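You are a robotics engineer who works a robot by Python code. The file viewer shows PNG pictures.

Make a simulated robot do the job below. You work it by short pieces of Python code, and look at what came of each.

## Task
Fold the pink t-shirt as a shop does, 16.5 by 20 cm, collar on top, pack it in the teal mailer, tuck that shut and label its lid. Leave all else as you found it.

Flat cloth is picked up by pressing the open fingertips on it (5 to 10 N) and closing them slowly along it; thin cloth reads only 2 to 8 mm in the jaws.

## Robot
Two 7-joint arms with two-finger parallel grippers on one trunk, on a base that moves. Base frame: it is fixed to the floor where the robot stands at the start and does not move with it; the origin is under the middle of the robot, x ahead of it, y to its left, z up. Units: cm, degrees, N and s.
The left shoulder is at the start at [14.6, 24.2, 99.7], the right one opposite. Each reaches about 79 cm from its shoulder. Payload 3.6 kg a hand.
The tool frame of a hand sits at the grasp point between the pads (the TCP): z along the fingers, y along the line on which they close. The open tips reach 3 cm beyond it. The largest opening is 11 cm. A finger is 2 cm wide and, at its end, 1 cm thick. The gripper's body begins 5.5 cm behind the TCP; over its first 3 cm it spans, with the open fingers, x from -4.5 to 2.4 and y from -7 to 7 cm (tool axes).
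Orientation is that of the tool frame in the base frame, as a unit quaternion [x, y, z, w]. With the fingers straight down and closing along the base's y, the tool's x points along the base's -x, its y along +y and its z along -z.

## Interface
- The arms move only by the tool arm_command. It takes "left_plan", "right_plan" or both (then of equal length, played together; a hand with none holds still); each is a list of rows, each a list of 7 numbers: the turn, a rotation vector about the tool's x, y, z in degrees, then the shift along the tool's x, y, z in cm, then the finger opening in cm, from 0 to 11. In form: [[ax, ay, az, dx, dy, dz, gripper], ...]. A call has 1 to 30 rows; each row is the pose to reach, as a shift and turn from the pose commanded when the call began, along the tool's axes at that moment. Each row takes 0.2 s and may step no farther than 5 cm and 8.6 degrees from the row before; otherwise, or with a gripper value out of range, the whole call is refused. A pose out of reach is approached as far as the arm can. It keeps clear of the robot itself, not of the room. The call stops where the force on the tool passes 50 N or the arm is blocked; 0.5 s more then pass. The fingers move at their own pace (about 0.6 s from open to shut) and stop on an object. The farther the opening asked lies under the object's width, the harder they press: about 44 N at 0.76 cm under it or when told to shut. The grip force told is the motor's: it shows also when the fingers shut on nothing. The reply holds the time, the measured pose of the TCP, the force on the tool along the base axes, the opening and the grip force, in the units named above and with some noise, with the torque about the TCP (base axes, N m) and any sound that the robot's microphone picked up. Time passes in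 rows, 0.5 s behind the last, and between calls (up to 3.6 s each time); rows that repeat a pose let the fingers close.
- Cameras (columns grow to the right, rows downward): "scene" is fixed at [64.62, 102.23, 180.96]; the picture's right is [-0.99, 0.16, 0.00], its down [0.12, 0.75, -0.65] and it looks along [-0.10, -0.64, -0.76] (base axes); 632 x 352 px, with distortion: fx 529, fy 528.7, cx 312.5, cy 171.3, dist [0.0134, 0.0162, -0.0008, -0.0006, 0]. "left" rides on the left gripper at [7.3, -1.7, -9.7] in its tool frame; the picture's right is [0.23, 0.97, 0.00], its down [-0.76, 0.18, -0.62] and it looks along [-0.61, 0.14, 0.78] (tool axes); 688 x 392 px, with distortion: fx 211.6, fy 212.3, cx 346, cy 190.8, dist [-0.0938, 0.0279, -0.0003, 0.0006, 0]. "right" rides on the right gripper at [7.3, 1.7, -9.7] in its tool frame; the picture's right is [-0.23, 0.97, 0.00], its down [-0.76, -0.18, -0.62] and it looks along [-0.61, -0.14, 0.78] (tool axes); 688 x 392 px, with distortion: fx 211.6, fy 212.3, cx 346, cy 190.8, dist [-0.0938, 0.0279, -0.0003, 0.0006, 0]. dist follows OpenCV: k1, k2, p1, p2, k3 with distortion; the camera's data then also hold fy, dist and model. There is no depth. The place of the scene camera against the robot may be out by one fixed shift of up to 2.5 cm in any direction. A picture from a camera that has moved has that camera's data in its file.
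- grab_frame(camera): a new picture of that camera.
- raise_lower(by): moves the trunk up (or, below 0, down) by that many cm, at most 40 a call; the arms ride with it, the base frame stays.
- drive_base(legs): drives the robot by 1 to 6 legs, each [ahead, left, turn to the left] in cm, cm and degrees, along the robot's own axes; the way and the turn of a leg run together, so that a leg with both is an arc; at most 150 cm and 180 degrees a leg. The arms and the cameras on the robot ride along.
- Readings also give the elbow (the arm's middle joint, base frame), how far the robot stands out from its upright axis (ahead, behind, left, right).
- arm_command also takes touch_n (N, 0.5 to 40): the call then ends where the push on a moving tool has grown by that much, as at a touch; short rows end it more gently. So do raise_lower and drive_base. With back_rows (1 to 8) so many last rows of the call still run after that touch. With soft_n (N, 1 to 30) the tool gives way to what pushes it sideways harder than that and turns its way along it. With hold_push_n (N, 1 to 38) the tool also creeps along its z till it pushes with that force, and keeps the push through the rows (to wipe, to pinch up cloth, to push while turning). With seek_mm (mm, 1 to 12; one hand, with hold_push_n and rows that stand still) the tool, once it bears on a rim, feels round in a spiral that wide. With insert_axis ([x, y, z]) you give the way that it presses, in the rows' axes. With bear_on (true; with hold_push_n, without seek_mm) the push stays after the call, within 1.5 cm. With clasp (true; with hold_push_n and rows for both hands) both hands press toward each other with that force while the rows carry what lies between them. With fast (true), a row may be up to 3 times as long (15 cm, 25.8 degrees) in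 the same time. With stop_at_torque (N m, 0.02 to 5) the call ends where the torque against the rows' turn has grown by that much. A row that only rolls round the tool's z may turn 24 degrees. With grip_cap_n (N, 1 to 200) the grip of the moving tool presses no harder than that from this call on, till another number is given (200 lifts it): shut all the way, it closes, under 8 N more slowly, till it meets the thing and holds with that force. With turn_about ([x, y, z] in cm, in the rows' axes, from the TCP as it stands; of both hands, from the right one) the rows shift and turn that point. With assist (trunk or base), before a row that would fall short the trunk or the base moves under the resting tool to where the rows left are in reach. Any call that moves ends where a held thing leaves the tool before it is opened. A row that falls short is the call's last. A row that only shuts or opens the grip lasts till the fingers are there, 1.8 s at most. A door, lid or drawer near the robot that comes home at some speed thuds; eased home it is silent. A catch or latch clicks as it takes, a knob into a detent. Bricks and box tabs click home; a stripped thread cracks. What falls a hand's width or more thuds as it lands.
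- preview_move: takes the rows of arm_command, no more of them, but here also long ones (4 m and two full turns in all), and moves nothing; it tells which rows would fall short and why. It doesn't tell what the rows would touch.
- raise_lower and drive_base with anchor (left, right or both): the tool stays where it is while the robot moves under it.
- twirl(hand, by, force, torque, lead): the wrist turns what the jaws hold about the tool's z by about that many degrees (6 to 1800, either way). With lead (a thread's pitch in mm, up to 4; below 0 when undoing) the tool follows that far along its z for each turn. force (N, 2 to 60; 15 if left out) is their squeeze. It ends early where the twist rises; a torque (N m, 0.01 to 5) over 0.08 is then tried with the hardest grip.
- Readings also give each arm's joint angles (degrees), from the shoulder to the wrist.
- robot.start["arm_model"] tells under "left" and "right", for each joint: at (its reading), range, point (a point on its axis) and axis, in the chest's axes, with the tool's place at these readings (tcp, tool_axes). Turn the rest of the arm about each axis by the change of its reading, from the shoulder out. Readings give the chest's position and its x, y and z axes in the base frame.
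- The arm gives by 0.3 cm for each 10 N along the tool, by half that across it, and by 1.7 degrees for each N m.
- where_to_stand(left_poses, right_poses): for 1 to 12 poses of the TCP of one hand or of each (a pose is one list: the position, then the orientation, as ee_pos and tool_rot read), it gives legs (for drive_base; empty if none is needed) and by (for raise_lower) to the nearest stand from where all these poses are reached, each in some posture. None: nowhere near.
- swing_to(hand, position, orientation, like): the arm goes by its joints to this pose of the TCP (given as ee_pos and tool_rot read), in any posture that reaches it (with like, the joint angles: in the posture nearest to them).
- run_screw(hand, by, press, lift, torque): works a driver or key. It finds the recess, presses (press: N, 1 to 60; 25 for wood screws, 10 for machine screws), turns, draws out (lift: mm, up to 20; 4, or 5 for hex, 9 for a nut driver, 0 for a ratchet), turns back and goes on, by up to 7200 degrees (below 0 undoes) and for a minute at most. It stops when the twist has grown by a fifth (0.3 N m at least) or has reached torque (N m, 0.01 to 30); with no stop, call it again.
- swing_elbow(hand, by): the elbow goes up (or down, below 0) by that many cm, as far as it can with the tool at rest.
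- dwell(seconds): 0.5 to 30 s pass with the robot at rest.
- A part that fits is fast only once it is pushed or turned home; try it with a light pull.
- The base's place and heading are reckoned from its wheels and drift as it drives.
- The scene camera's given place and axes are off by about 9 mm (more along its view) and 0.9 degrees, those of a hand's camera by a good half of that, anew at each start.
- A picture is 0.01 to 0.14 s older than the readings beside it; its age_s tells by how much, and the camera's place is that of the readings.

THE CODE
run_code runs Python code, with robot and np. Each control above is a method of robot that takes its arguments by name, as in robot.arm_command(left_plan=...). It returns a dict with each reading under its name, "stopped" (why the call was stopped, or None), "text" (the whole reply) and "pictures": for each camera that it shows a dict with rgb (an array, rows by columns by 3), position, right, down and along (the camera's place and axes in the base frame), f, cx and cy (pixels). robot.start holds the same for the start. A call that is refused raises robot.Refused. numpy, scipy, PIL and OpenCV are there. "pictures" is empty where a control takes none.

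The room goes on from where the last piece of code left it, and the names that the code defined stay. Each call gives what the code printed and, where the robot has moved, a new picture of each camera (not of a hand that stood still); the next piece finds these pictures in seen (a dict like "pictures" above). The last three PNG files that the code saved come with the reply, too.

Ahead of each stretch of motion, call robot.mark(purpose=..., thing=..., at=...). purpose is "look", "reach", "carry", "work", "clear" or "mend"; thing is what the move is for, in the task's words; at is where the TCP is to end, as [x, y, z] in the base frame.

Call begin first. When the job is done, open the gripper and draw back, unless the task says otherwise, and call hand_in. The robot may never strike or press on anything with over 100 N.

Request:
begin()

```text
The code runs in /workdir/runs/start0.
t: 0.0
left_ee_pos: [44.36, 31.67, 98.66]
left_tool_rot: [0.003, 1.0, -0.001, -0.004]
left_ft_force: [0.0, 0.0, 0.0]
left_torque: [0.0, 0.0, 0.0]
left_opening: 11.0
left_grasp_force: 0.1
left_joint angles: [13.0, 130.2, 23.7, 118.9, 161.1, -98.0, 66.7]
left_elbow: [20.1, 47.31, 120.19]
right_ee_pos: [34.37, -3.54, 102.99]
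right_tool_rot: [0.0, 1.0, 0.002, -0.005]
right_ft_force: [0.0, 0.0, 0.0]
right_torque: [0.0, 0.0, 0.0]
right_opening: 11.0
right_grasp_force: 0.0
right_joint angles: [137.2, 16.8, -68.1, 117.4, -97.8, 127.0, -115.4]
right_elbow: [41.59, -30.62, 114.31]
trunk travel left (down, up): [-11.8, 64.6]
robot x, y, heading: [-0.16, -0.1, 0.3]
stands out: [50.0, 27.0, 55.0, 38.0]
chest position: [12.85, 0.01, 100.4]
chest axes: [[0.9347, 0.0, -0.3555], [0.0, 1.0, -0.0001], [0.3555, 0.0001, 0.9347]]
at 0 s; pictures: scene, right, left
```

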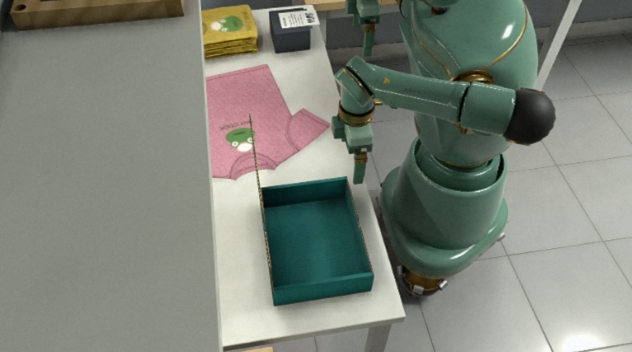

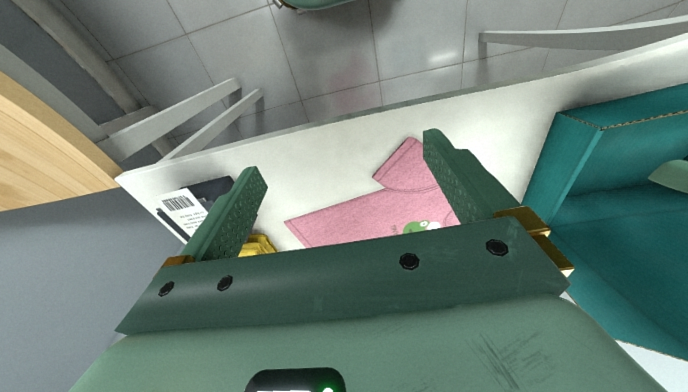

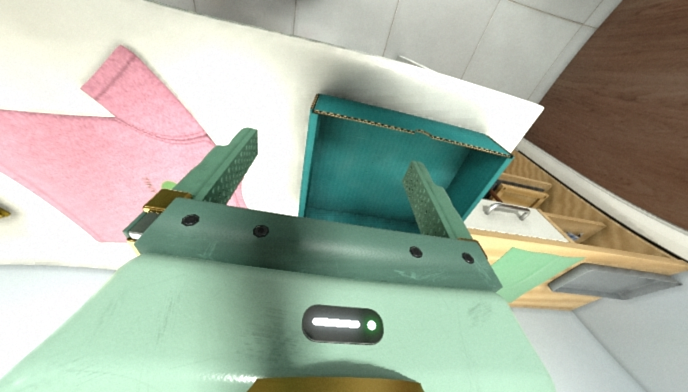

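```python
import cv2, json
from PIL import Image
S=robot.start
print(S.keys())
for k,v in S.items():
    if k not in('pictures','text'): print(k, v)
for c,p in S['pictures'].items():
    print(c,{k:(v if k!='rgb' else v.shape) for k,v in p.items()})
def save(p,name,s=2,box=None):
    im=p['rgb'] if isinstance(p,dict) else p
    im=Image.fromarray(np.asarray(im).astype(np.uint8))
    if box: im=im.crop(box)
    im=im.resize((int(im.width*s),int(im.height*s)),Image.BICUBIC); im.save(name)
save(S['pictures']['scene'],'a.png',4,(180,0,440,352))
save(S['pictures']['left'],'b.png',2)
save(S['pictures']['right'],'c.png',2)
```

```text
dict_keys(['stopped', 'text', 't', 'left_ee_pos', 'left_tool_rot', 'left_ft_force', 'left_torque', 'left_opening', 'left_grasp_force', 'left_joint angles', 'left_elbow', 'right_ee_pos', 'right_tool_rot', 'right_ft_force', 'right_torque', 'right_opening', 'right_grasp_force', 'right_joint angles', 'right_elbow', 'trunk travel left (down, up)', 'robot x, y, heading', 'stands out', 'chest position', 'chest axes', 'pictures', 'arm_model'])
stopped None
t 0.0
left_ee_pos [44.36, 31.67, 98.66]
left_tool_rot [0.003, 1.0, -0.001, -0.004]
left_ft_force [0.0, 0.0, 0.0]
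left_torque [0.0, 0.0, 0.0]
left_opening 11.0
left_grasp_force 0.1
left_joint angles [13.0, 130.2, 23.7, 118.9, 161.1, -98.0, 66.7]
left_elbow [20.1, 47.31, 120.19]
right_ee_pos [34.37, -3.54, 102.99]
right_tool_rot [0.0, 1.0, 0.002, -0.005]
right_ft_force [0.0, 0.0, 0.0]
right_torque [0.0, 0.0, 0.0]
right_opening 11.0
right_grasp_force 0.0
right_joint angles [137.2, 16.8, -68.1, 117.4, -97.8, 127.0, -115.4]
right_elbow [41.59, -30.62, 114.31]
trunk travel left (down, up) [-11.8, 64.6]
robot x, y, heading [-0.16, -0.1, 0.3]
stands out [50.0, 27.0, 55.0, 38.0]
chest position [12.85, 0.01, 100.4]
chest axes [[0.9347, 0.0, -0.3555], [0.0, 1.0, -0.0001], [0.3555, 0.0001, 0.9347]]
arm_model {'left': {'at': [12.99, 130.16, 23.7, 118.87, 161.09, -97.99, 66.67], 'range': [[-66.0, 170.0], [-23.0, 147.0], [-147.0, 147.0], [2.0, 144.0], [-164.0, 164.0], [-164.0, 164.0], [-172.0, 172.0]], 'point': [[1.93, 17.36, 0.01], [1.93, 24.16, 0.01], [0.56, 31.31, 5.89], [-0.21, 47.24, 21.09], [7.86, 43.34, 24.69], [23.35, 31.67, 27.43], [25.26, 31.66, 22.27]], 'axis': [[0.0, -1.0, -0.0001], [0.9742, 0.0, 0.2255], [0.1455, -0.7642, -0.6284], [0.5494, 0.5906, -0.591], [-0.7908, 0.596, -0.1395], [-0.9213, -0.3384, 0.1915], [-0.3487, 0.0016, 0.9372]], 'slides': [False, False, False, False, False, False, False], 'tcp': [29.97, 31.64, 9.62], 'tool_axes': [[-0.9372, 0.0047, -0.3487], [0.005, 1.0, 0.0002], [0.3487, -0.0016, -0.9372]]}, 'right': {'at': [137.19, 16.82, -68.05, 117.35, -97.79, 127.0, -115.43], 'range': [[-66.0, 170.0], [-23.0, 147.0], [-147.0, 147.0], [2.0, 144.0], [-164.0, 164.0], [-164.0, 164.0], [-172.0, 172.0]], 'point': [[1.93, -17.38, 0.01], [1.93, -24.18, 0.01], [8.01, -26.89, 6.58], [21.94, -30.63, 23.24], [19.99, -21.69, 26.38], [12.54, -3.65, 27.91], [14.45, -3.62, 22.75]], 'axis':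 [[0.0, -1.0, -0.0001], [0.7341, 0.0001, -0.679], [0.65, -0.2894, 0.7027], [-0.7543, -0.3579, 0.5504], [-0.3805, 0.9215, 0.0777], [-0.5607, 0.3736, -0.739], [0.3468, 0.0041, -0.9379]], 'slides': [False, False, False, False, False, False, False], 'tcp': [19.13, -3.57, 10.09], 'tool_axes': [[-0.9379, -0.0004, -0.3468], [-0.0018, 1.0, 0.0037], [0.3468, 0.0041, -0.9379]]}}
scene {'position': array([ 64.62, 102.23, 180.96]), 'right': array([-0.9869,  0.1613,  0.    ]), 'down': array([ 0.1232,  0.7536, -0.6457]), 'along': array([-0.1042, -0.6373, -0.7636]), 'f': 529.0, 'cx': 312.5, 'cy': 171.3, 'fy': 528.7, 'dist': array([ 0.0134,  0.0162, -0.0008, -0.0006,  0.    ]), 'model': 'radial', 'age_s': 0.03, 'rgb': (352, 632, 3)}
right {'position': array([ 27.13,  -1.97, 112.73]), 'right': array([0.227 , 0.9739, 0.0022]), 'down': array([ 0.7676, -0.1803,  0.6151]), 'along': array([ 0.5994, -0.1379, -0.7886]), 'f': 211.6, 'cx': 346.0, 'cy': 190.8, 'fy': 212.3, 'dist': array([-0.0938,  0.0279, -0.0003,  0.0006,  0.    ]), 'model': 'radial', 'age_s': 0.032, 'rgb': (392, 688, 3)}
left {'position': array([ 37.12,  29.97, 108.42]), 'right': array([-2.225e-01,  9.749e-01,  7.000e-04]), 'down': array([0.7672, 0.1746, 0.617 ]), 'along': array([ 0.6015,  0.1378, -0.7869]), 'f': 211.6, 'cx': 346.0, 'cy': 190.8, 'fy': 212.3, 'dist': array([-0.0938,  0.0279, -0.0003,  0.0006,  0.    ]), 'model': 'radial', 'age_s': 0.027, 'rgb': (392, 688, 3)}
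at 0 s; pictures: a.png, b.png, c.png
```

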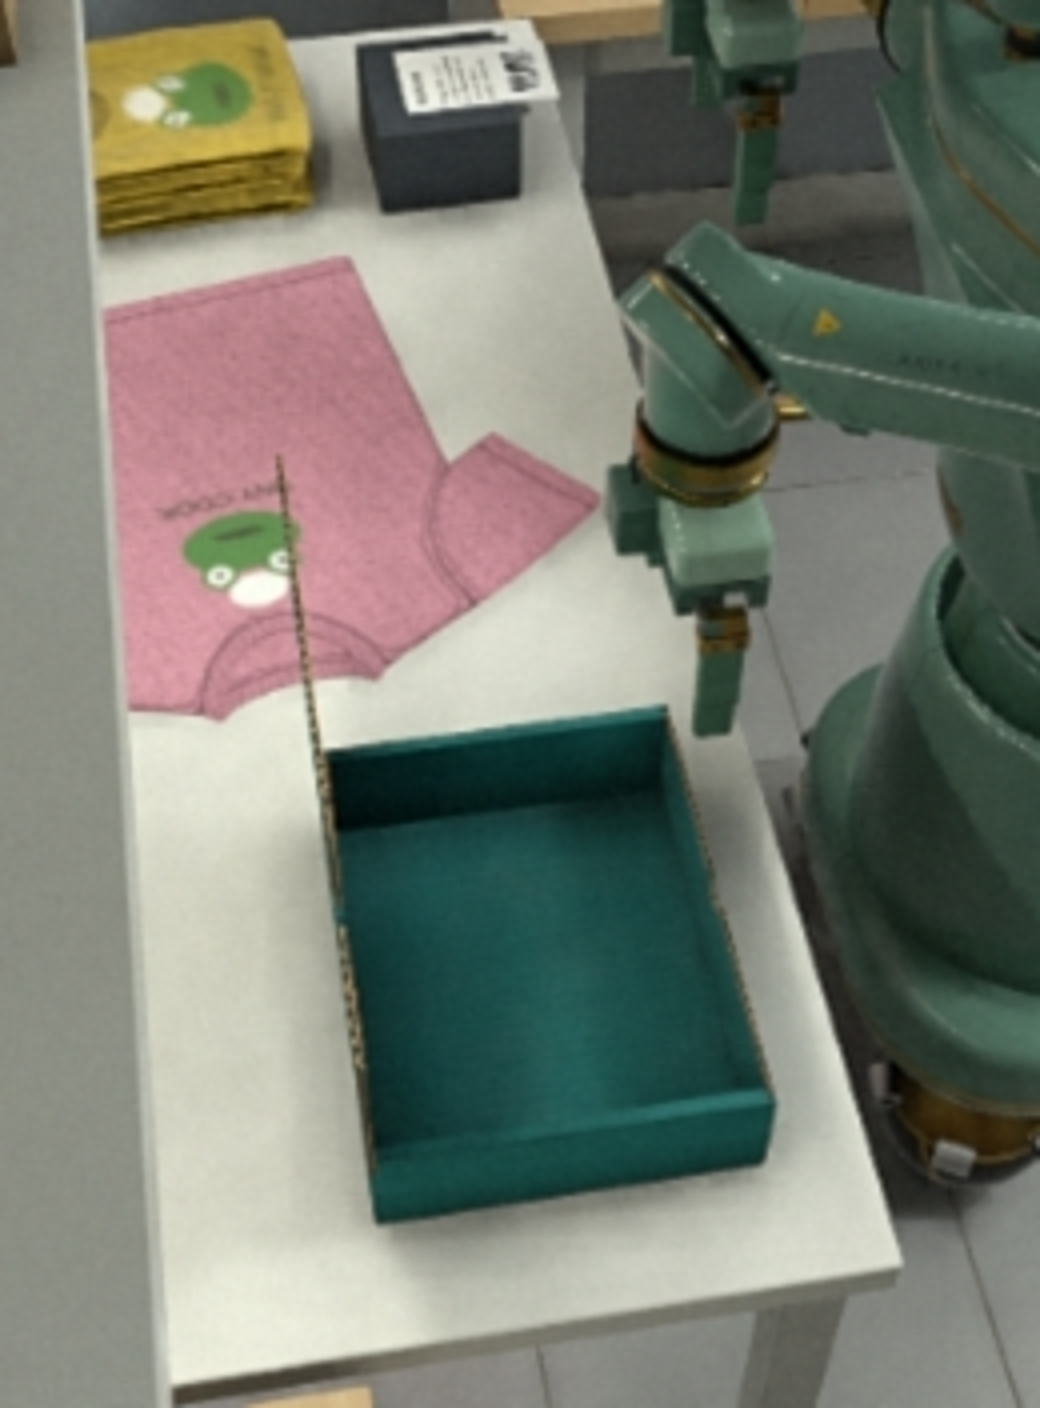

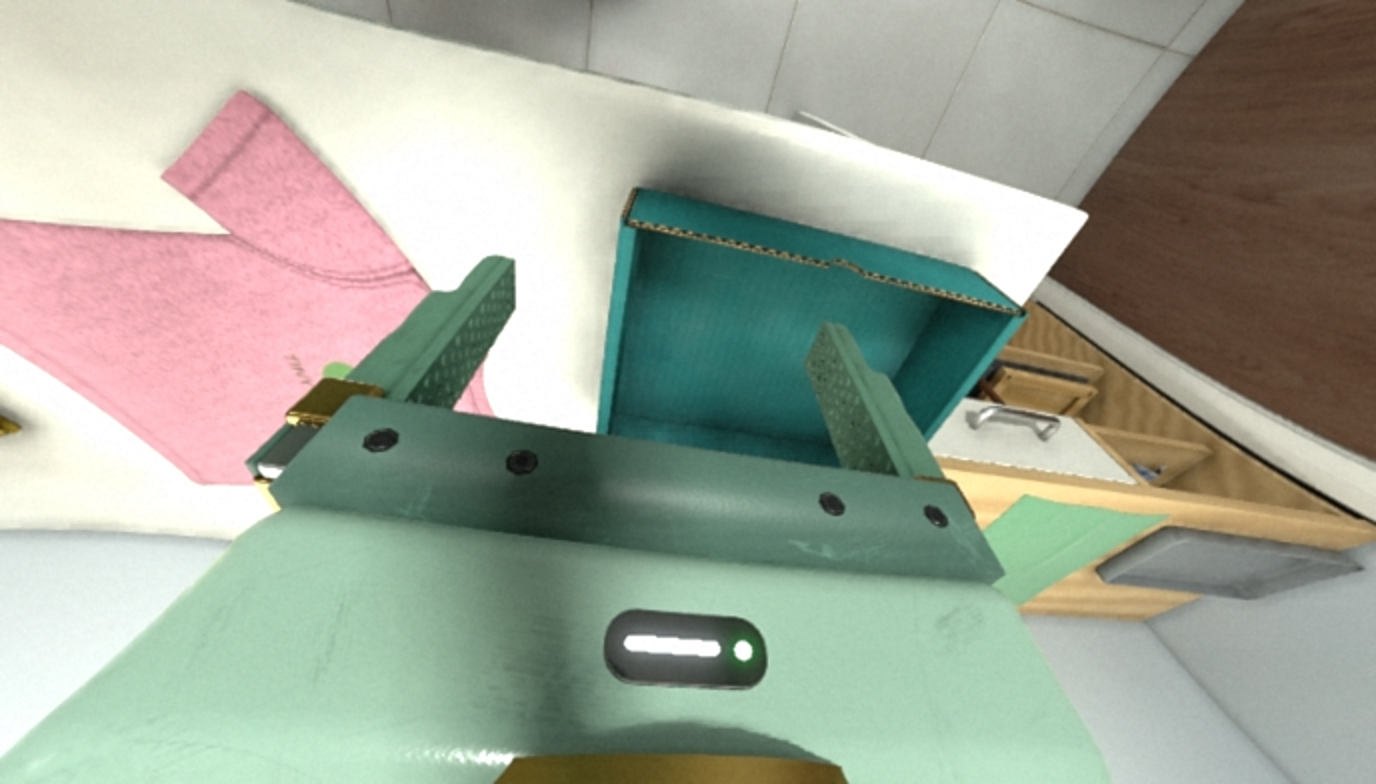

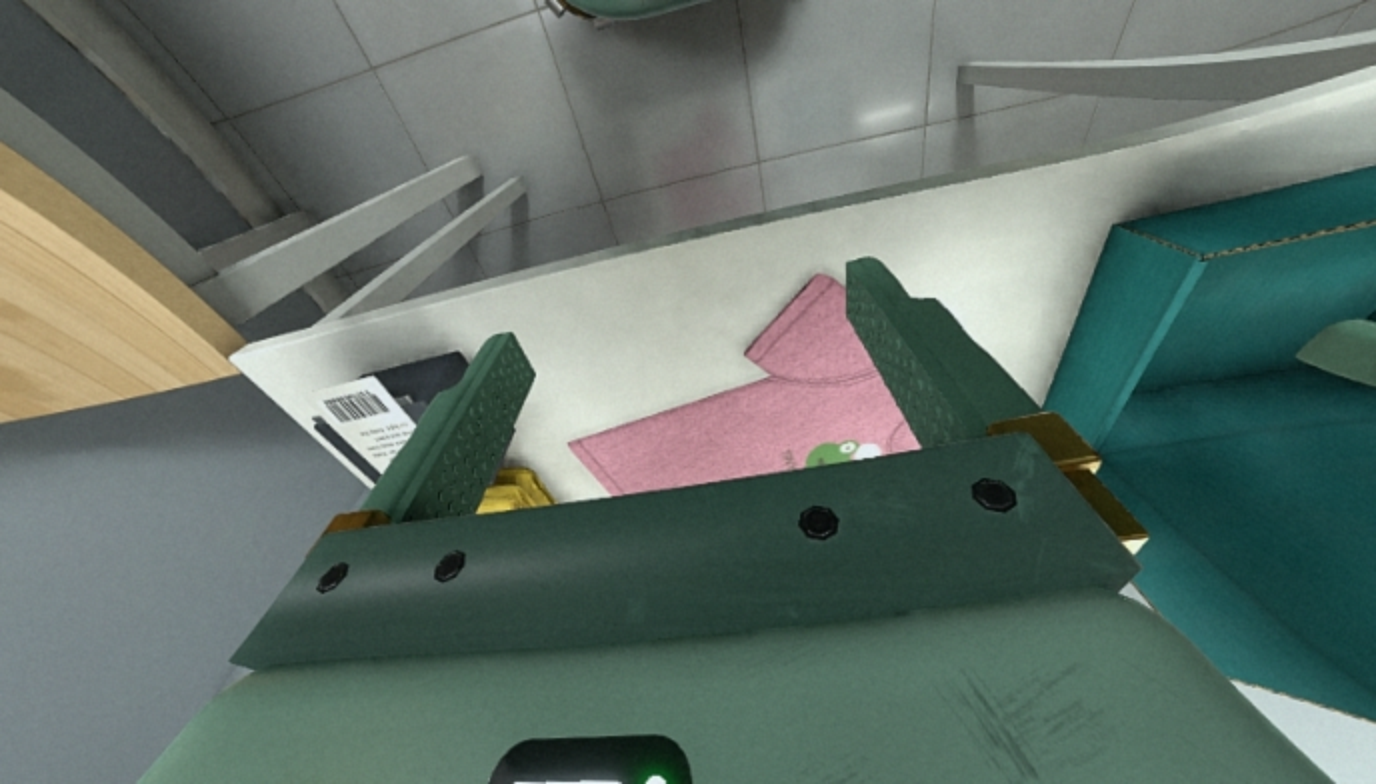

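```python
from scipy.spatial.transform import Rotation as Rot
def KD(p):
    return np.array([[p['f'],0,p['cx']],[0,p.get('fy',p['f']),p['cy']],[0,0,1.]]), np.array(p.get('dist',np.zeros(5)),float)
def camR(p):
    R=np.stack([p['right'],p['down'],p['along']],1).astype(float)
    U,_,Vt=np.linalg.svd(R); return U@Vt
def ray(p,uv):
    K,D=KD(p)
    n=cv2.undistortPointsIter(np.array([[uv]],float),K,D,None,None,(cv2.TERM_CRITERIA_COUNT|cv2.TERM_CRITERIA_EPS,100,1e-9))[0,0]
    d=camR(p)@np.array([n[0],n[1],1.]); return np.array(p['position'],float),d/np.linalg.norm(d)
def onz(p,uv,z):
    o,d=ray(p,uv); return o+d*(z-o[2])/d[2]
def proj(p,X):
    X=np.atleast_2d(np.array(X,float)); K,D=KD(p)
    Xc=(X-p['position'])@camR(p)
    return cv2.projectPoints(Xc,np.zeros(3),np.zeros(3),K,D)[0][:,0]
def tri(*obs):
    A=np.zeros((3,3));b=np.zeros(3);rs=[]
    for p,uv in obs:
        o,d=ray(p,uv);M=np.eye(3)-np.outer(d,d);A+=M;b+=M@o;rs.append((o,M))
    X=np.linalg.solve(A,b); return X.round(2),[round(float(np.linalg.norm(M@(X-o))),2) for o,M in rs]
P0=S['pictures'];sc,L,Rr=P0['scene'],P0['left'],P0['right']
s4=lambda x,y:(180+(x+.5)/4-.5,(y+.5)/4-.5)
h2=lambda x,y:((x+.5)/2-.5,(y+.5)/2-.5)
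pts={'sleeve tip top':(s4(600,500),h2(242,90),h2(822,273)),
'sleeve tip low':(s4(493,433),h2(162,177),h2(744,354)),
'armpit':(s4(447,464),h2(230,234),h2(772,376)),
'hem near':(s4(351,256),None,h2(568,443)),
'box near right bottom':(None,h2(637,188),h2(1115,225)),
'box near right top':(s4(667,706),h2(625,221),h2(1203,258)),
'box near left top':(s4(775,1098),h2(1026,313),None),
'table left near':(s4(902,1263),h2(1088,214),None),
'table right near':(s4(530,19),None,h2(229,357)),
'label c1':(s4(558,97),None,h2(375,376)),
}
for k,(a,b,c) in pts.items():
    o=[(p,u) for p,u in((sc,a),(L,b),(Rr,c)) if u]
    print(k,tri(*o), tri(*o[1:]) if len(o)==3 else '')
```

```text
sleeve tip top (array([43.43,  4.82, 81.17]), [1.04, 0.52, 0.67]) (array([43.28,  5.16, 80.63]), [0.22, 0.22])
sleeve tip low (array([49.71, -2.55, 81.05]), [1.14, 0.69, 0.55]) (array([49.77, -2.27, 80.31]), [0.09, 0.09])
armpit (array([53.05, -0.38, 80.75]), [1.16, 0.62, 0.59]) (array([ 5.296e+01, -1.000e-02,  8.021e+01]), [0.06, 0.06])
hem near (array([ 57.19, -23.47,  81.05]), [0.92, 0.92]) 
box near right bottom (array([43.84, 28.14, 81.13]), [0.22, 0.22]) 
box near right top (array([44.05, 27.96, 88.11]), [0.71, 0.3, 0.46]) (array([43.85, 28.25, 87.87]), [0.13, 0.13])
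box near left top (array([44.07, 52.23, 86.78]), [0.03, 0.03]) 
table left near (array([38.45, 58.65, 79.61]), [0.08, 0.08]) 
table right near (array([ 38.82, -55.86,  78.81]), [0.77, 0.77]) 
label c1 (array([ 40.48, -31.5 ,  87.62]), [0.79, 0.79])
at 0 s; pictures: none, as the robot has not moved
```

```python
def ortho(p,z,xr=(35,100),yr=(-60,62),s=10,grid=5):
    # picture: up = +x, left = +y
    xs=np.arange(xr[1],xr[0],-1/s); ys=np.arange(yr[1],yr[0],-1/s)
    X,Y=np.meshgrid(xs,ys,indexing='ij')
    Pw=np.stack([X.ravel(),Y.ravel(),np.full(X.size,z)],1)
    Xc=(Pw-p['position'])@camR(p); K,D=KD(p)
    x=Xc[:,0]/Xc[:,2];y=Xc[:,1]/Xc[:,2];r2=x*x+y*y
    k=1+D[0]*r2+D[1]*r2**2+D[4]*r2**3
    xd=x*k+2*D[2]*x*y+D[3]*(r2+2*x*x); yd=y*k+D[2]*(r2+2*y*y)+2*D[3]*x*y
    u=K[0,0]*xd+K[0,2];v=K[1,1]*yd+K[1,2]
    bad=(Xc[:,2]<=0)|(r2>6);u[bad]=-10
    im=cv2.remap(np.ascontiguousarray(p['rgb']).astype(np.uint8),u.reshape(X.shape).astype(np.float32),v.reshape(X.shape).astype(np.float32),cv2.INTER_CUBIC)
    if grid:
        ov=im.copy()
        for gx in np.arange(np.ceil(xr[0]/grid)*grid,xr[1],grid):
            r=int(round((xr[1]-gx)*s));cv2.line(ov,(0,r),(im.shape[1],r),(0,0,255),1)
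        for gy in np.arange(np.ceil(yr[0]/grid)*grid,yr[1],grid):
            c=int(round((yr[1]-gy)*s));cv2.line(ov,(c,0),(c,im.shape[0]),(0,0,255),1)
        im=cv2.addWeighted(im,.75,ov,.25,0)
        for gx in np.arange(np.ceil(xr[0]/grid)*grid,xr[1],grid):
            r=int(round((xr[1]-gx)*s));cv2.putText(im,'%g'%gx,(2,r-2),0,.45,(255,0,0),1)
        for gy in np.arange(np.ceil(yr[0]/grid)*grid,yr[1],grid):
            c=int(round((yr[1]-gy)*s));cv2.putText(im,'%g'%gy,(c+2,12),0,.45,(255,0,0),1)
    return im
for n,p in(('a',sc),('b',L),('c',Rr)): Image.fromarray(ortho(p,80.3)).save(n+'.png')
```

```text
at 0 s; pictures: a.png, b.png, c.png
```

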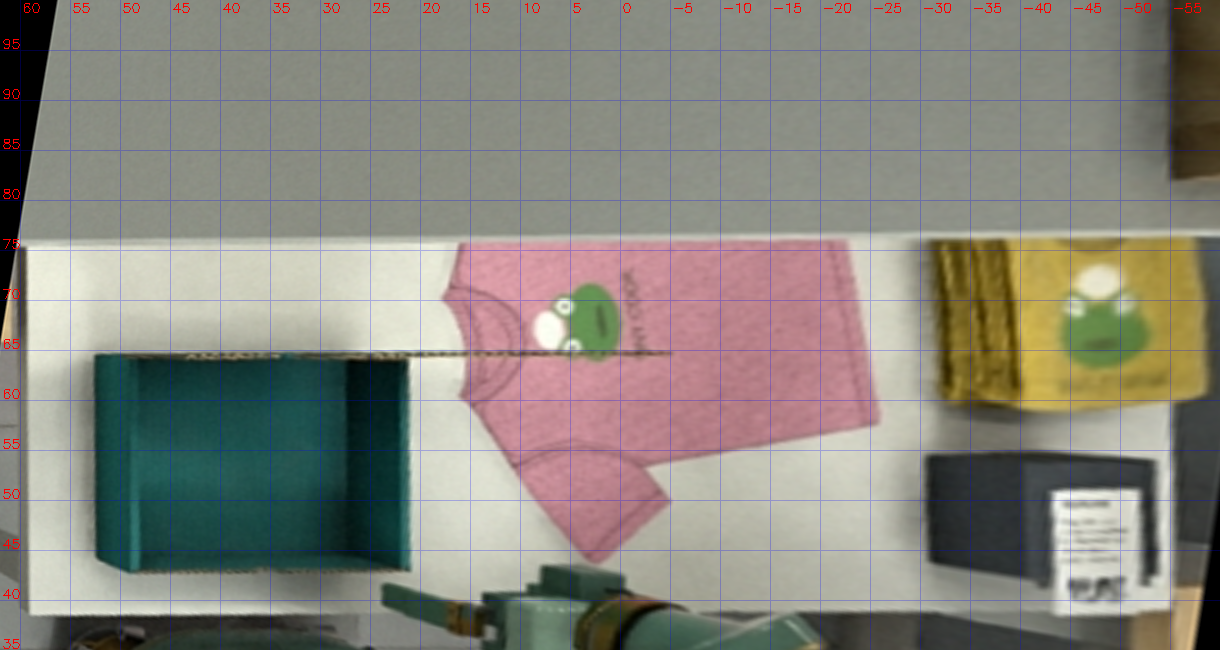

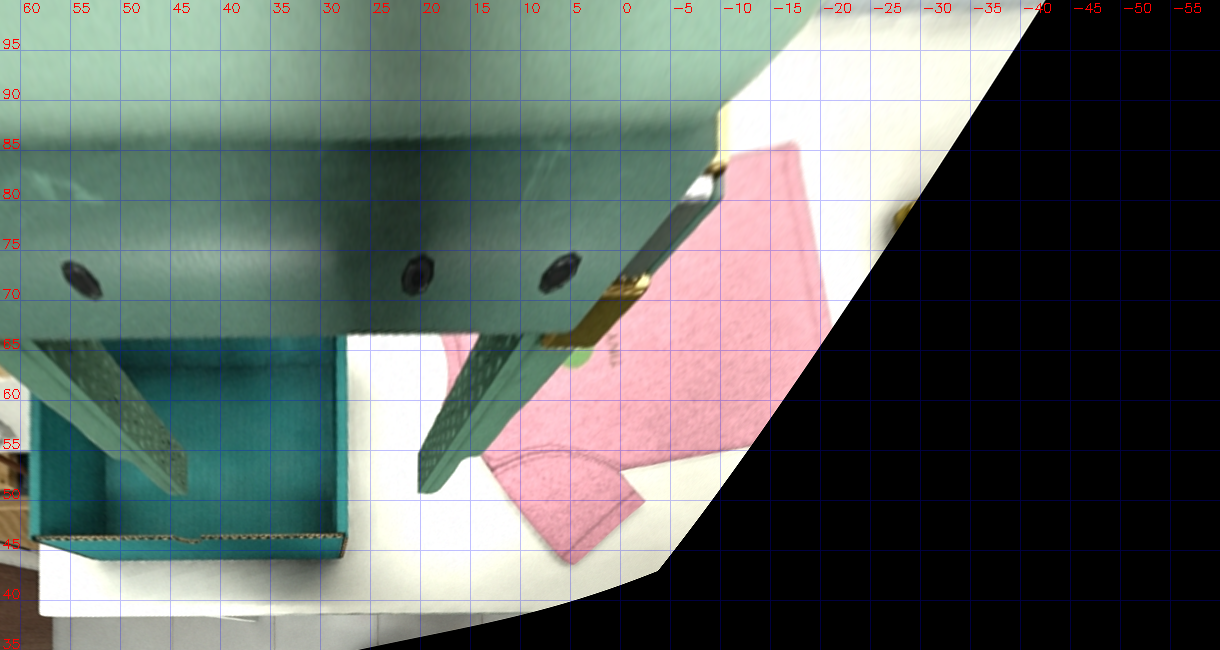

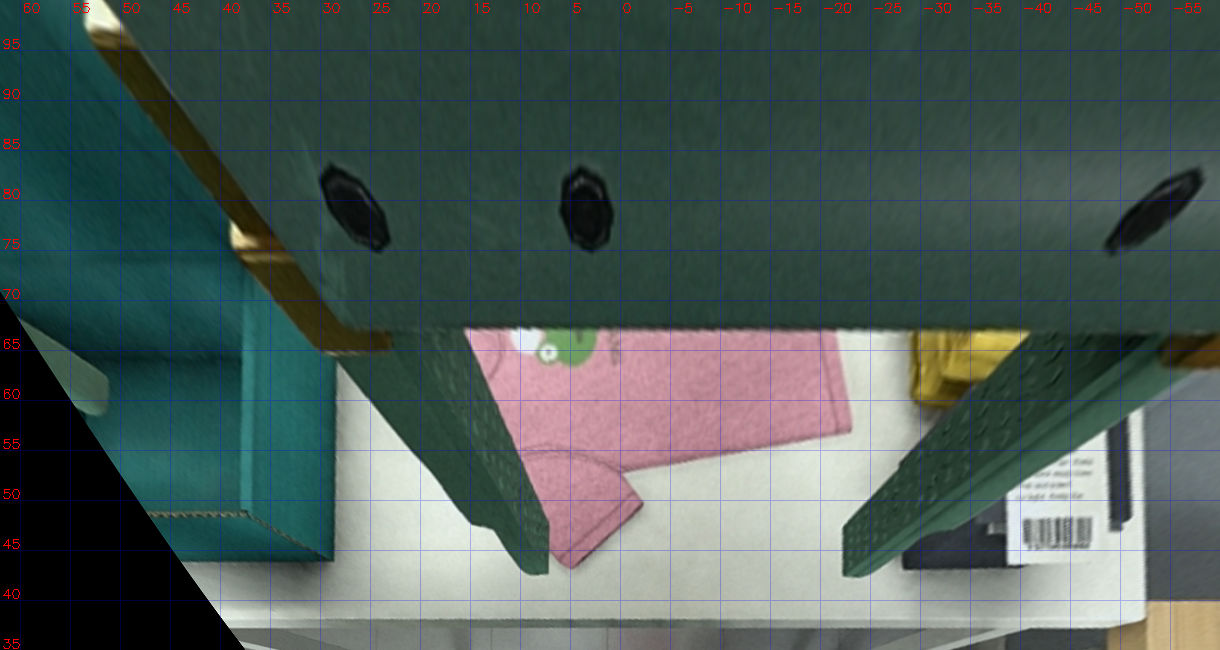

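```python
def grab(c,n=4):
    ps=[robot.grab_frame(camera=c) for i in range(n)]
    ps=[(p['pictures'][c] if 'pictures' in p else p) for p in ps]
    q=dict(ps[-1]); q['rgb']=np.mean([p['rgb'].astype(float) for p in ps],0).round().astype(np.uint8); return q
r=robot.grab_frame(camera='scene'); print(r.keys(), r.get('t'))
sc=grab('scene',6);L=grab('left');Rr=grab('right')
save(sc,'a.png',7,(195,55,345,195))
save(sc,'b.png',3,(0,0,330,352))
save(sc,'c.png',9,(195,0,335,65))
print(robot.grab_frame(camera='scene').get('t'))
```

```text
dict_keys(['stopped', 'text', 'taken', 'pictures']) None
None
at 0 s; pictures: a.png, b.png, c.png
```

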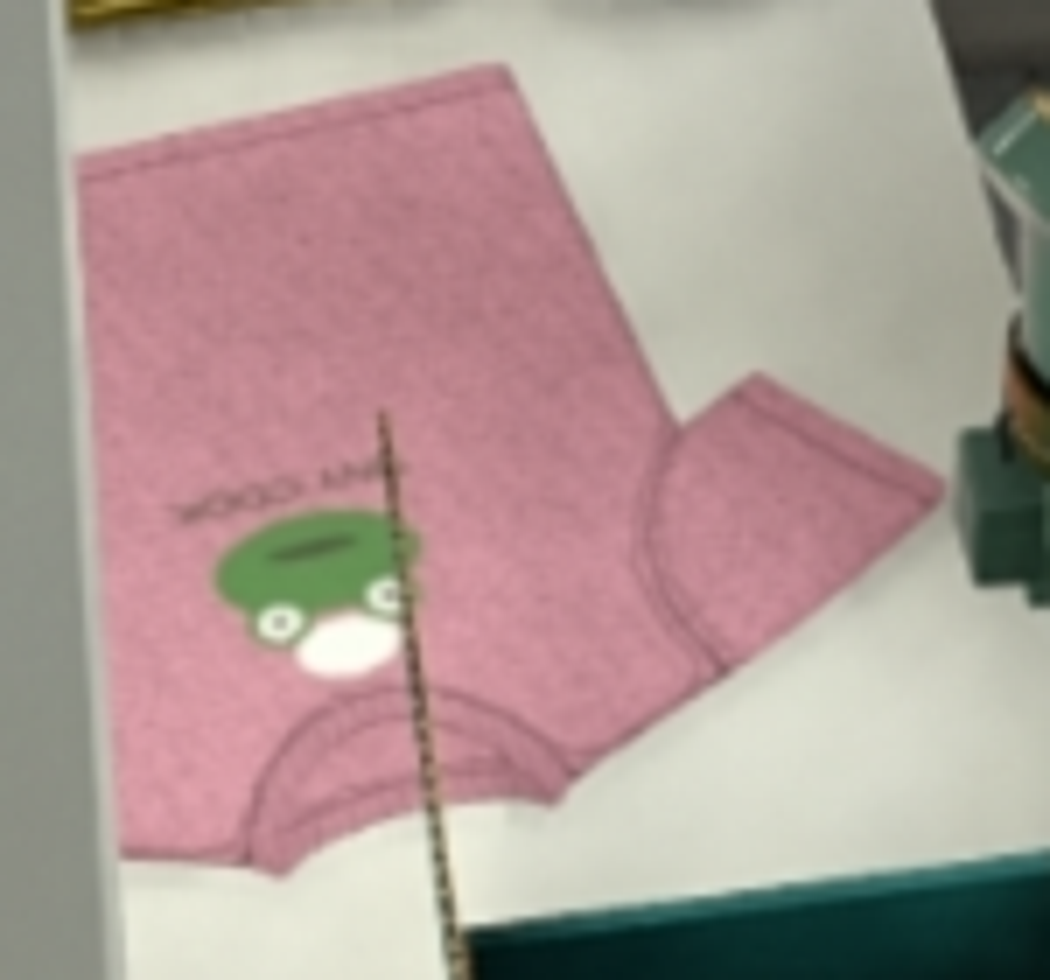

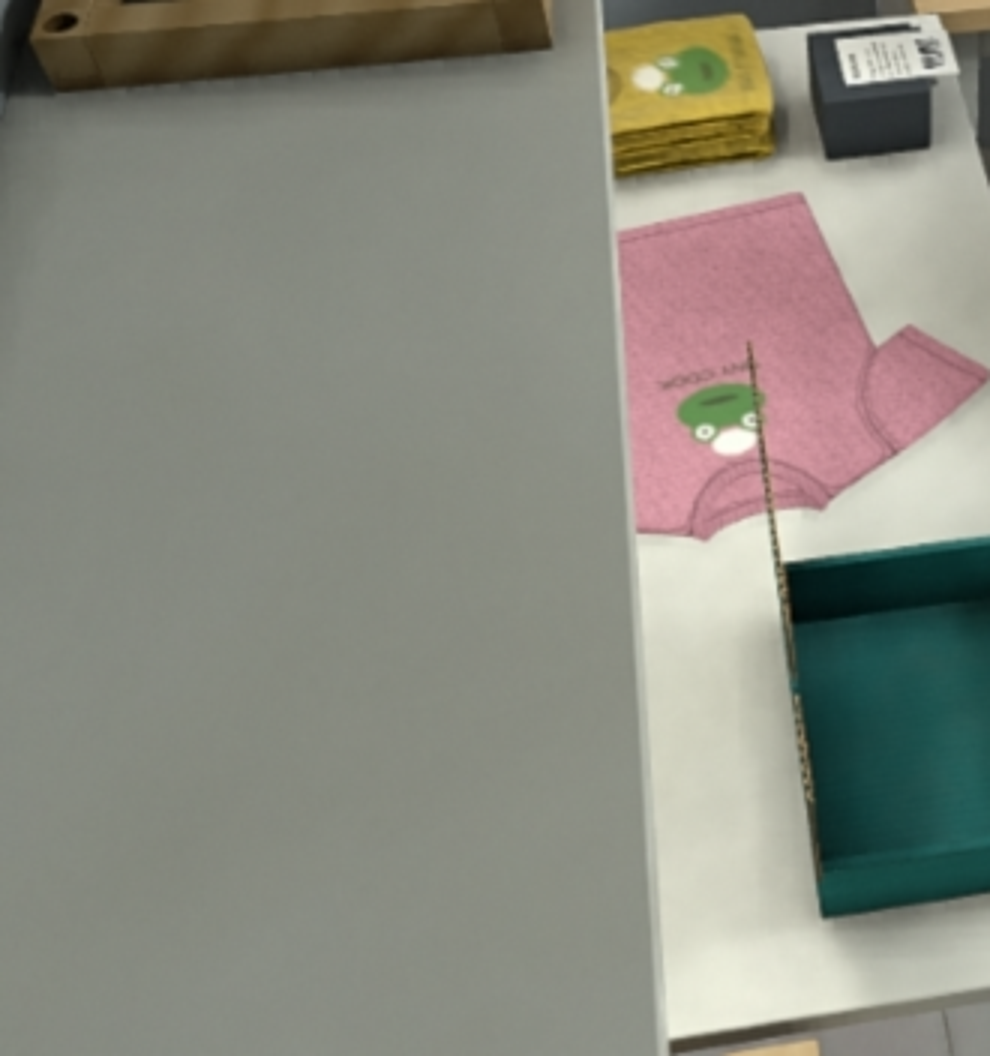

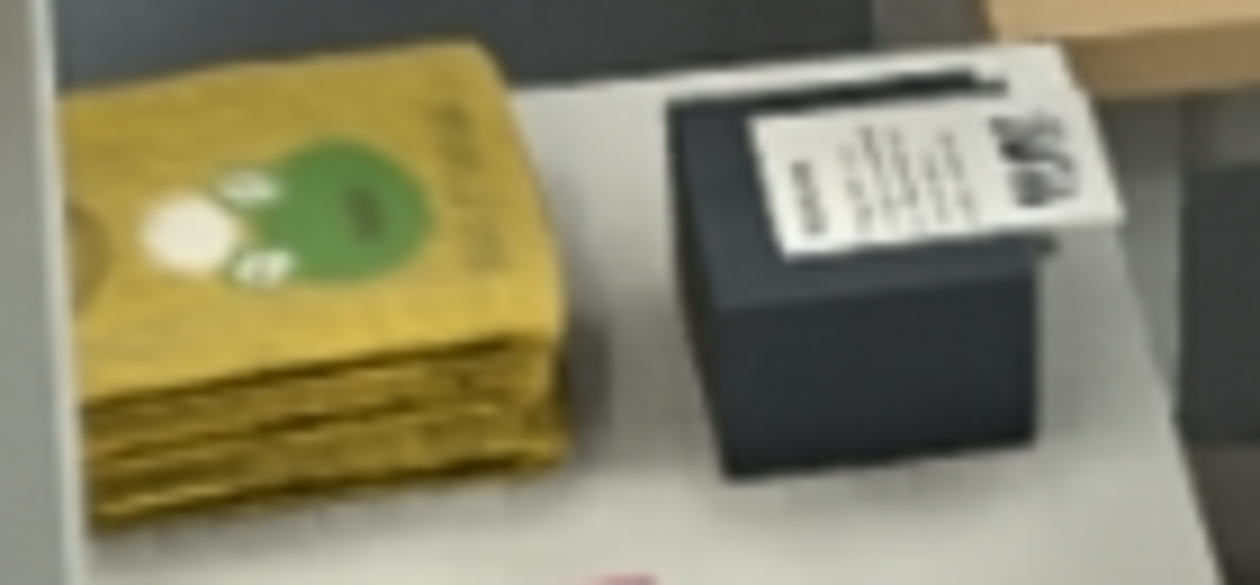

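```python
from scipy.optimize import least_squares
def crop2(x0,y0,s): return lambda x,y:(x0+(x+.5)/s-.5,y0+(y+.5)/s-.5)
s7=crop2(195,55,7)
def adj(p,d):
    q=dict(p);R=Rot.from_rotvec(np.radians(d[3:6])).as_matrix()@camR(p)
    q['position']=np.array(p['position'])+d[:3];q['right'],q['down'],q['along']=R.T;return q
obs={ # name: (on table?, scene,left,right)
'slT':(1,s7(947,487),h2(242,90),h2(822,273)),
'slL':(1,s7(757,370),h2(162,177),h2(744,354)),
'arm':(1,s7(680,427),h2(230,234),h2(772,376)),
'hemN':(1,s7(506,62),None,h2(568,443)),
'seam':(1,s7(728,671),h2(414,269),None),
'eyeN':(1,s7(385,597),None,h2(848,448)),
'bNRb':(1,None,h2(637,188),h2(1115,225)),
'bNRt':(0,s4(667,706),h2(625,221),h2(1203,258)),
'bNLt':(0,s4(775,1098),h2(1026,313),None),
'tLN':(1,s4(902,1263),h2(1088,214),None),
'tRN':(1,s4(530,19),None,h2(229,357)),
}
names=list(obs);cams=[sc,L,Rr]
X0=np.array([tri(*[(p,u) for p,u in zip(cams,obs[n][1:]) if u])[0] for n in names])
def res(v):
    ds=v[:18].reshape(3,6);zt=v[18];X=v[19:].reshape(-1,3);r=[]
    cs=[adj(p,d) for p,d in zip(cams,ds)]
    for n,x in zip(names,X):
        for c,u in zip(cs,obs[n][1:]):
            if u: r+=list((proj(c,x)[0]-u)/.6)
        if obs[n][0]: r.append((x[2]-zt-(0 if n[0] in 'bt' else .2))/.1)
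    r+=list(ds[0]/[1.5,1.5,1.5,.6,.6,.6])+list(ds[1]/.35)+list(ds[2]/.35)
    return np.array(r)
o=least_squares(res,np.r_[np.zeros(18),80,X0.ravel()])
ds=o.x[:18].reshape(3,6);print(ds.round(2),o.x[18],o.cost)
for n,x in zip(names,o.x[19:].reshape(-1,3)):print(n,x.round(2))
DS=ds[0].copy();ZT=o.x[18]
scA=adj(sc,DS)
for n,u in dict(colN=(556,806),colF=(281,880),jN=(578,772),jF=(245,863),eyeF=(281,622),hemmid=(80,157),shF=(122,858),neckback=(420,812)).items(): print(n,onz(scA,s7(*u),ZT+.2).round(2))
print('hemF',onz(adj(L,ds[1]),h2(203,483),ZT+.2))
for n,u in dict(bFLb=(377,1222),bNLb=(765,1163),bFRin=(340,829),bNRin=(662,797)).items(): print(n,onz(scA,s4(*u),ZT).round(2))
for n,u in dict(bFLt=(374,1158),bFRt=(325,750)).items(): print(n,onz(scA,s4(*u),87.3).round(2))
o_,d_=ray(scA,(2,35));print('shelf back at wall x=98',o_+d_*(98.3-o_[0])/d_[0])
for h in (130,140,150): print(onz(scA,(201,30),h).round(1),onz(scA,(219,340),h).round(1))
Image.fromarray(ortho(scA,ZT+.2)).save('a.png')
```

```text
[[ 0.2   0.23 -2.03  0.05  0.28 -0.19]
 [-0.3   0.31  0.65  0.47 -0.02 -0.3 ]
 [ 0.29 -0.32 -0.54 -0.02 -0.04  0.16]] 79.90065317569392 12.123965220386536
slT [43.27  4.79 80.18]
slL [49.66 -2.52 80.14]
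arm [52.9  -0.22 80.05]
hemN [ 57.02 -23.06  80.11]
seam [52.98 12.92 80.12]
eyeN [64.84  6.98 80.08]
bNRb [44.2  28.48 79.92]
bNRt [44.23 28.51 86.87]
bNLt [44.14 53.62 86.73]
tLN [38.46 59.92 79.82]
tRN [ 38.52 -52.27  79.88]
colN [59.82 18.11 80.1 ]
colF [69.55 19.92 80.1 ]
jN [58.87 16.67 80.1 ]
jF [70.72 18.97 80.1 ]
eyeF [68.68  7.74 80.1 ]
hemmid [ 74.93 -19.75  80.1 ]
shF [74.89 18.06 80.1 ]
neckback [64.55 17.63 80.1 ]
hemF [ 85.76788833 -17.29531406  80.10065318]
bFLb [64.07 53.61 79.9 ]
bNLb [43.98 53.6  79.9 ]
bFRin [63.3  28.84 79.9 ]
bNRin [44.4  29.56 79.9 ]
bFLt [63.88 53.97 87.3 ]
bFRt [63.65 28.82 87.3 ]
shelf back at wall x=98 [ 98.3         30.88893774 132.32130688]
[ 70.2  30.5 130. ] [ 70.  81. 130.]
[ 69.1  45.2 140. ] [ 69.   85.4 140. ]
[ 68.   59.9 150. ] [ 67.9  89.8 150. ]
at 0 s; pictures: a.png
```

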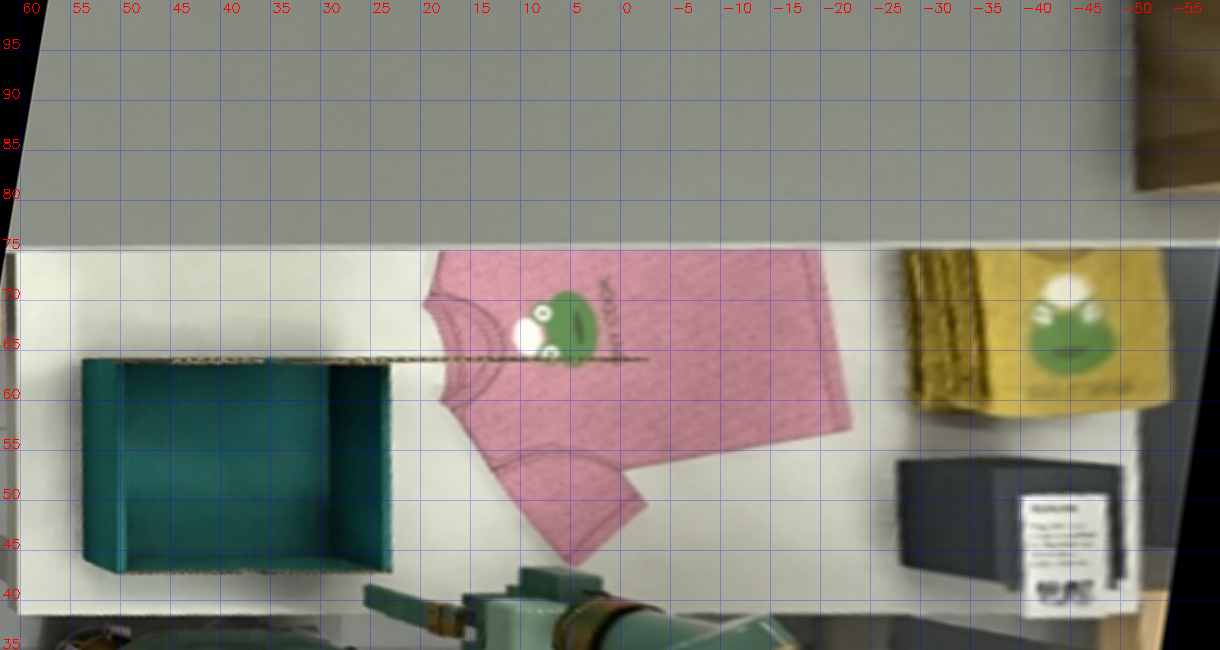

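```python
from scipy.spatial.transform import Slerp
from scipy.interpolate import PchipInterpolator
ST=dict(S)
CMD={}
def sync(r,hands=('left','right')):
    for h in hands: CMD[h]=[np.array(r[h+'_ee_pos'],float),Rot.from_quat(r[h+'_tool_rot']),CMD[h][2] if h in CMD else r[h+'_opening']]
sync(S)
def ori(az,tilt=None):
    """fingers down, tool x at azimuth az; tilt = rotation vector (base axes, deg) applied after"""
    a=np.radians(az);x=np.array([np.cos(a),np.sin(a),0]);z=np.array([0,0,-1.]);R=Rot.from_matrix(np.stack([x,np.cross(z,x),z],1))
    return R if tilt is None else Rot.from_rotvec(np.radians(tilt))*R
def tcp(tip,R): return np.array(tip,float)-3*R.as_matrix()[:,2]
def tipof(h,r=None):
    r=r or ST; return np.array(r[h+'_ee_pos'])+3*Rot.from_quat(r[h+'_tool_rot']).as_matrix()[:,2]
def curve(h,wps):
    W=[CMD[h]]+[[np.array(p,float),R,g] for p,R,g in wps]
    return W
def sample(Ws,step=3.5,rstep=7.,n=None,ease=True):
    # common parameter for all hands
    k=len(next(iter(Ws.values())));seg=np.zeros(k-1)
    for W in Ws.values():
        for i in range(k-1):
            seg[i]=max(seg[i],np.linalg.norm(W[i+1][0]-W[i][0])/step,np.degrees((W[i][1].inv()*W[i+1][1]).magnitude())/rstep,abs(W[i+1][2]-W[i][2])/3.,.2)
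    T=np.r_[0,np.cumsum(seg)];n=n or int(np.ceil(T[-1]))+(2 if ease else 0)
    s=np.arange(1,n+1)/n
    if ease and n>3:
        v=np.ones(n);v[0]=.45;v[-1]=.3;v[-2]=.7;s=np.cumsum(v)/v.sum()
    t=np.clip(s*T[-1],0,T[-1]);out={}
    for h,W in Ws.items():
        P=np.array([w[0] for w in W])
        Pi=PchipInterpolator(T,P)(t) if k>2 else P[0]+np.outer(t/T[-1],P[1]-P[0])
        Ri=Slerp(T,Rot.concatenate([w[1] for w in W]))(t);G=np.interp(t,T,[w[2] for w in W])
        out[h]=[[Pi[i],Ri[i],float(G[i])] for i in range(n)]
    return out
def torows(h,poses):
    p0,R0,_=CMD[h]
    return [[float(x) for x in list(np.degrees((R0.inv()*R).as_rotvec()))+list(R0.inv().apply(p-p0))+[min(11,max(0,g))]] for p,R,g in poses]
def show(r):
    print('t',r.get('t'),'stopped',r['stopped'])
    for h in('left','right'):
        if h+'_ee_pos' in r: print(h,'tcp',r[h+'_ee_pos'],'tip',tipof(h,r).round(2),'F',r[h+'_ft_force'],'open',r[h+'_opening'],r[h+'_grasp_force'],'j',r[h+'_joint angles'],'elb',r[h+'_elbow'])
    keys=set(k for k in r)
    extra=[l for l in r['text'].split('\n') if l.split(':')[0] not in keys]
    if extra: print(extra)
def play(poses,quiet=False,**kw):
    n=len(next(iter(poses.values())));r=None
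    for i in range(0,n,30):
        ch={h:P[i:i+30] for h,P in poses.items()}
        r=robot.arm_command(**{h+'_plan':torows(h,P) for h,P in ch.items()},**kw);ST.update(r)
        for h,P in ch.items():
            CMD[h]=list(P[-1])
            if r['stopped'] or kw.get('hold_push_n') or kw.get('soft_n') or np.linalg.norm(np.array(r[h+'_ee_pos'])-P[-1][0])>.8: sync(r,[h])
        if r['stopped']: break
    if not quiet: show(r)
    return r
def mk(left=None,right=None,**kw): return sample({h:curve(h,w) for h,w in(('left',left),('right',right)) if w},**kw)
def pv(poses):
    n=len(next(iter(poses.values())));idx=np.unique(np.linspace(0,n-1,min(n,30)).round().astype(int))
    r=robot.preview_move(**{h+'_plan':torows(h,[P[i] for i in idx]) for h,P in poses.items()});print(n,'rows:',r['text'])
    return r
A0=10.4;U=np.array([-np.sin(np.radians(A0)),np.cos(np.radians(A0)),0]);V=np.array([U[1],-U[0],0]);C0=np.array([64.7,19.0,ZT])
def sh(u,v,z=0): return C0+u*U+v*V+[0,0,z]
R1=ori(90+A0)
pL,pR=sh(-4.3,-8.5),sh(-38.2,-8.5);print(pL,pR)
P=mk(left=[(tcp(pL+[-3,5,13],R1),ori(120),6),(tcp(pL+[0,0,6],R1),R1,4.5)],right=[(tcp(pR+[-6,3,14],R1),ori(120),6),(tcp(pR+[0,0,6],R1),R1,4.5)])
pv(P)
Rt=ori(90,[0,-30,0])
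P2=mk(left=[(tcp(pL+[-3,5,13],R1),ori(120),6),(tcp(pL,R1),R1,4.5),(tcp([62,15,98],R1),ori(90),0),(tcp([45.5,16,81],Rt),Rt,0)],right=[(tcp(pR+[-6,3,14],R1),ori(120),6),(tcp(pR,R1),R1,4.5),(tcp([62,-19,98],R1),ori(90),0),(tcp([45.5,-18,81],Rt),Rt,0)])
r=pv(P2);print(r.keys());print(Rt.as_matrix()[:,2])
```

```text
[57.11587482 13.23622994 79.90065318] [ 63.23547385 -20.10684292  79.90065318]
14 rows: left hand would fall short: row 13, 14 (row 13: joint 2 at its end (1 is at the shoulder); short by 1.1 cm and 2.0 degrees; another posture of the arm reaches the last pose; with assist the robot looks for a place from which the rows are in reach)
28 rows: left hand would fall short: row 14, 15, 16, 17, 18, 19, 20, 21, 22, 27, 28 (row 14: joint 2 at its end (1 is at the shoulder); short by 1.5 cm and 4.0 degrees; the last pose is in reach with the trunk moved by 10.0 cm; with assist the robot looks for a place from which the rows are in reach)
right hand would fall short: row 27, 28 (row 27: joint 4 at its end (1 is at the shoulder); short by 2.2 cm and 2.0 degrees; the last pose is in reach with the trunk moved by 10.0 cm; with assist the robot looks for a place from which the rows are in reach)
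dict_keys(['stopped', 'text', 'left hand would fall short', 'right hand would fall short', 'pictures'])
[ 0.5        0.        -0.8660254]
at 0 s; pictures: scene
```

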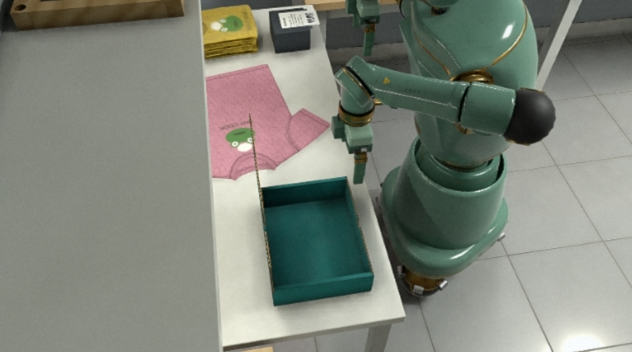

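```python
AM=S['arm_model']
def chest(r=None):
    r=r or ST; A=np.array(r['chest axes']).T;u,_,vt=np.linalg.svd(A);return np.array(r['chest position'],float),u@vt
def rod(a,t):
    K=np.array([[0,-a[2],a[1]],[a[2],0,-a[0]],[-a[1],a[0],0]]);return np.eye(3)+np.sin(t)*K+(1-np.cos(t))*K@K
AX={h:np.array(AM[h]['axis'])/np.linalg.norm(AM[h]['axis'],axis=1)[:,None] for h in AM};PT={h:np.array(AM[h]['point']) for h in AM}
def fk(h,q,ch=None,full=False):
    m=AM[h];t,R=ch or chest();t=t.copy();R=R.copy();pts=[];axs=[]
    for i in range(7):
        pts.append(R@PT[h][i]+t);axs.append(R@AX[h][i])
        Ri=rod(AX[h][i],np.radians(q[i]-m['at'][i]));t=t+R@(PT[h][i]-Ri@PT[h][i]);R=R@Ri
    p=R@np.array(m['tcp'])+t;Rt=R@np.array(m['tool_axes']).T
    return (p,Rt,np.array(pts),np.array(axs)) if full else (p,Rt)
def ik(h,p,R,q0,ch=None,it=60):
    q=np.array(q0,float);lim=np.array(AM[h]['range']);Rm=R.as_matrix()
    for k in range(it):
        pp,RR,pts,axs=fk(h,q,ch,True)
        e=np.r_[p-pp,20*Rot.from_matrix(Rm@RR.T).as_rotvec()]
        if np.linalg.norm(e)<.02:break
        J=np.r_[np.cross(axs,pp-pts).T,20*axs.T]
        dq=np.degrees(J.T@np.linalg.solve(J@J.T+1.0*np.eye(6),e));dq*=min(1,20/np.abs(dq).max())
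        q=np.clip(q+dq,lim[:,0],lim[:,1])
    return q,np.linalg.norm(e)
def sols(h,p,R,ch=None,n=60,seed=0):
    rg=np.random.default_rng(seed);lim=np.array(AM[h]['range']);out=[]
    for i in range(n):
        q,e=ik(h,p,R,rg.uniform(lim[:,0],lim[:,1]),ch)
        if e<.05: out.append((np.minimum(q-lim[:,0],lim[:,1]-q).min(),q,fk(h,q,ch,True)[2][3]))
    return sorted(out,key=lambda x:-x[0])
print(fk('left',S['left_joint angles'])[0],fk('right',S['right_joint angles'])[0])
for h,p,R in(('left',tcp(pL,R1),R1),('left',tcp([45.5,16,81],Rt),Rt),('right',tcp(pR,R1),R1)):
    print(h,p)
    for m,q,e in sols(h,p,R)[:14]: print('  ',round(m),q.round(),e.round())
pose=lambda p,R:[float(x) for x in list(p)+list(R.as_quat())]
print(robot.where_to_stand(left_poses=[pose(tcp(pL,R1),R1),pose(tcp([45.5,16,81],Rt),Rt)],right_poses=[pose(tcp(pR,R1),R1),pose(tcp([45.5,-18,81],Rt),Rt)]))
```

```text
[44.26664573 31.64227247 98.73487704] [ 34.3069718   -3.56647697 102.99621965]
left [57.11587482 13.23622994 82.90065318]
   23 [ 138.   26. -124.   98.  136.  -80.    3.] [ 41.  35. 112.]
   20 [ 140.   24. -127.   98.  138.  -77.    1.] [ 41.  35. 113.]
   20 [ 141.   24. -127.   98.  138.  -77.    1.] [ 41.  35. 113.]
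   19 [ 141.   24. -128.   98.  138.  -76.    0.] [ 41.  35. 113.]
   18 [ 100.   30.  -71.   98. -146.  132.  117.] [43. 37. 95.]
   9 [  89.   25.  -56.   98.  138. -155.   49.] [42. 35. 90.]
   4 [  93.   28.  -62.   98. -160.  144.  107.] [43. 36. 92.]
   3 [  87.   24.  -53.   98.  142. -161.   54.] [42. 35. 90.]
   1 [  87.   24.  -53.   98.  143. -163.   55.] [42. 35. 89.]
   1 [  92.   27.  -61.   98. -163.  146.  105.] [43. 36. 92.]
   0 [  87.   24.  -53.   98.  143. -164.   56.] [42. 35. 89.]
   0 [  92.   27.  -60.   98. -164.  147.  105.] [43. 36. 92.]
   0 [  87.   24.  -53.   98.  143. -164.   56.] [42. 35. 89.]
   0 [  87.   24.  -53.   98.  143. -164.   56.] [42. 35. 89.]
left [44.         16.         83.59807621]
right [ 63.23547385 -20.10684292  82.90065318]
   41 [ 123.   34. -106.   83. -109.  100.  -84.] [ 42. -39. 105.]
   40 [ 124.   34. -107.   83. -108.   99.  -84.] [ 42. -39. 105.]
   29 [ 107.   34.  -80.   83. -135.  120.  -93.] [ 42. -39.  98.]
   28 [ 106.   34.  -79.   83. -136.  121.  -94.] [ 42. -39.  98.]
   18 [ 128.   32. -114.   83.  135.  -93.  154.] [ 42. -39. 107.]
   17 [ 127.   33. -111.   83.  134.  -95.  155.] [ 42. -39. 106.]
   15 [ 123.   34. -106.   83.  132.  -99.  157.] [ 42. -39. 105.]
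   11 [ 141.   25. -136.   83.  -77.   77.  -83.] [ 41. -35. 113.]
   7 [ 143.   23. -140.   83.  -73.   74.  -83.] [ 41. -35. 113.]
   7 [  96.   32.  -63.   83. -157.  137. -106.] [ 42. -38.  94.]
   7 [  96.   31.  -63.   83. -157.  137. -106.] [ 42. -38.  94.]
   6 [ 111.   35.  -87.   83.  128. -115.  166.] [ 42. -40. 100.]
   6 [ 143.   22. -141.   83.  149.  -73.  137.] [ 41. -34. 114.]
   6 [ 111.   35.  -86.   83.  128. -115.  166.] [ 42. -40. 100.]
{'stopped': None, 'text': 'legs: [[15.0, 0.0, 0.0]]\nby: 20.0', 'legs': [[15.0, 0.0, 0.0]], 'by': 20.0, 'pictures': {}}
at 0 s; pictures: scene
```

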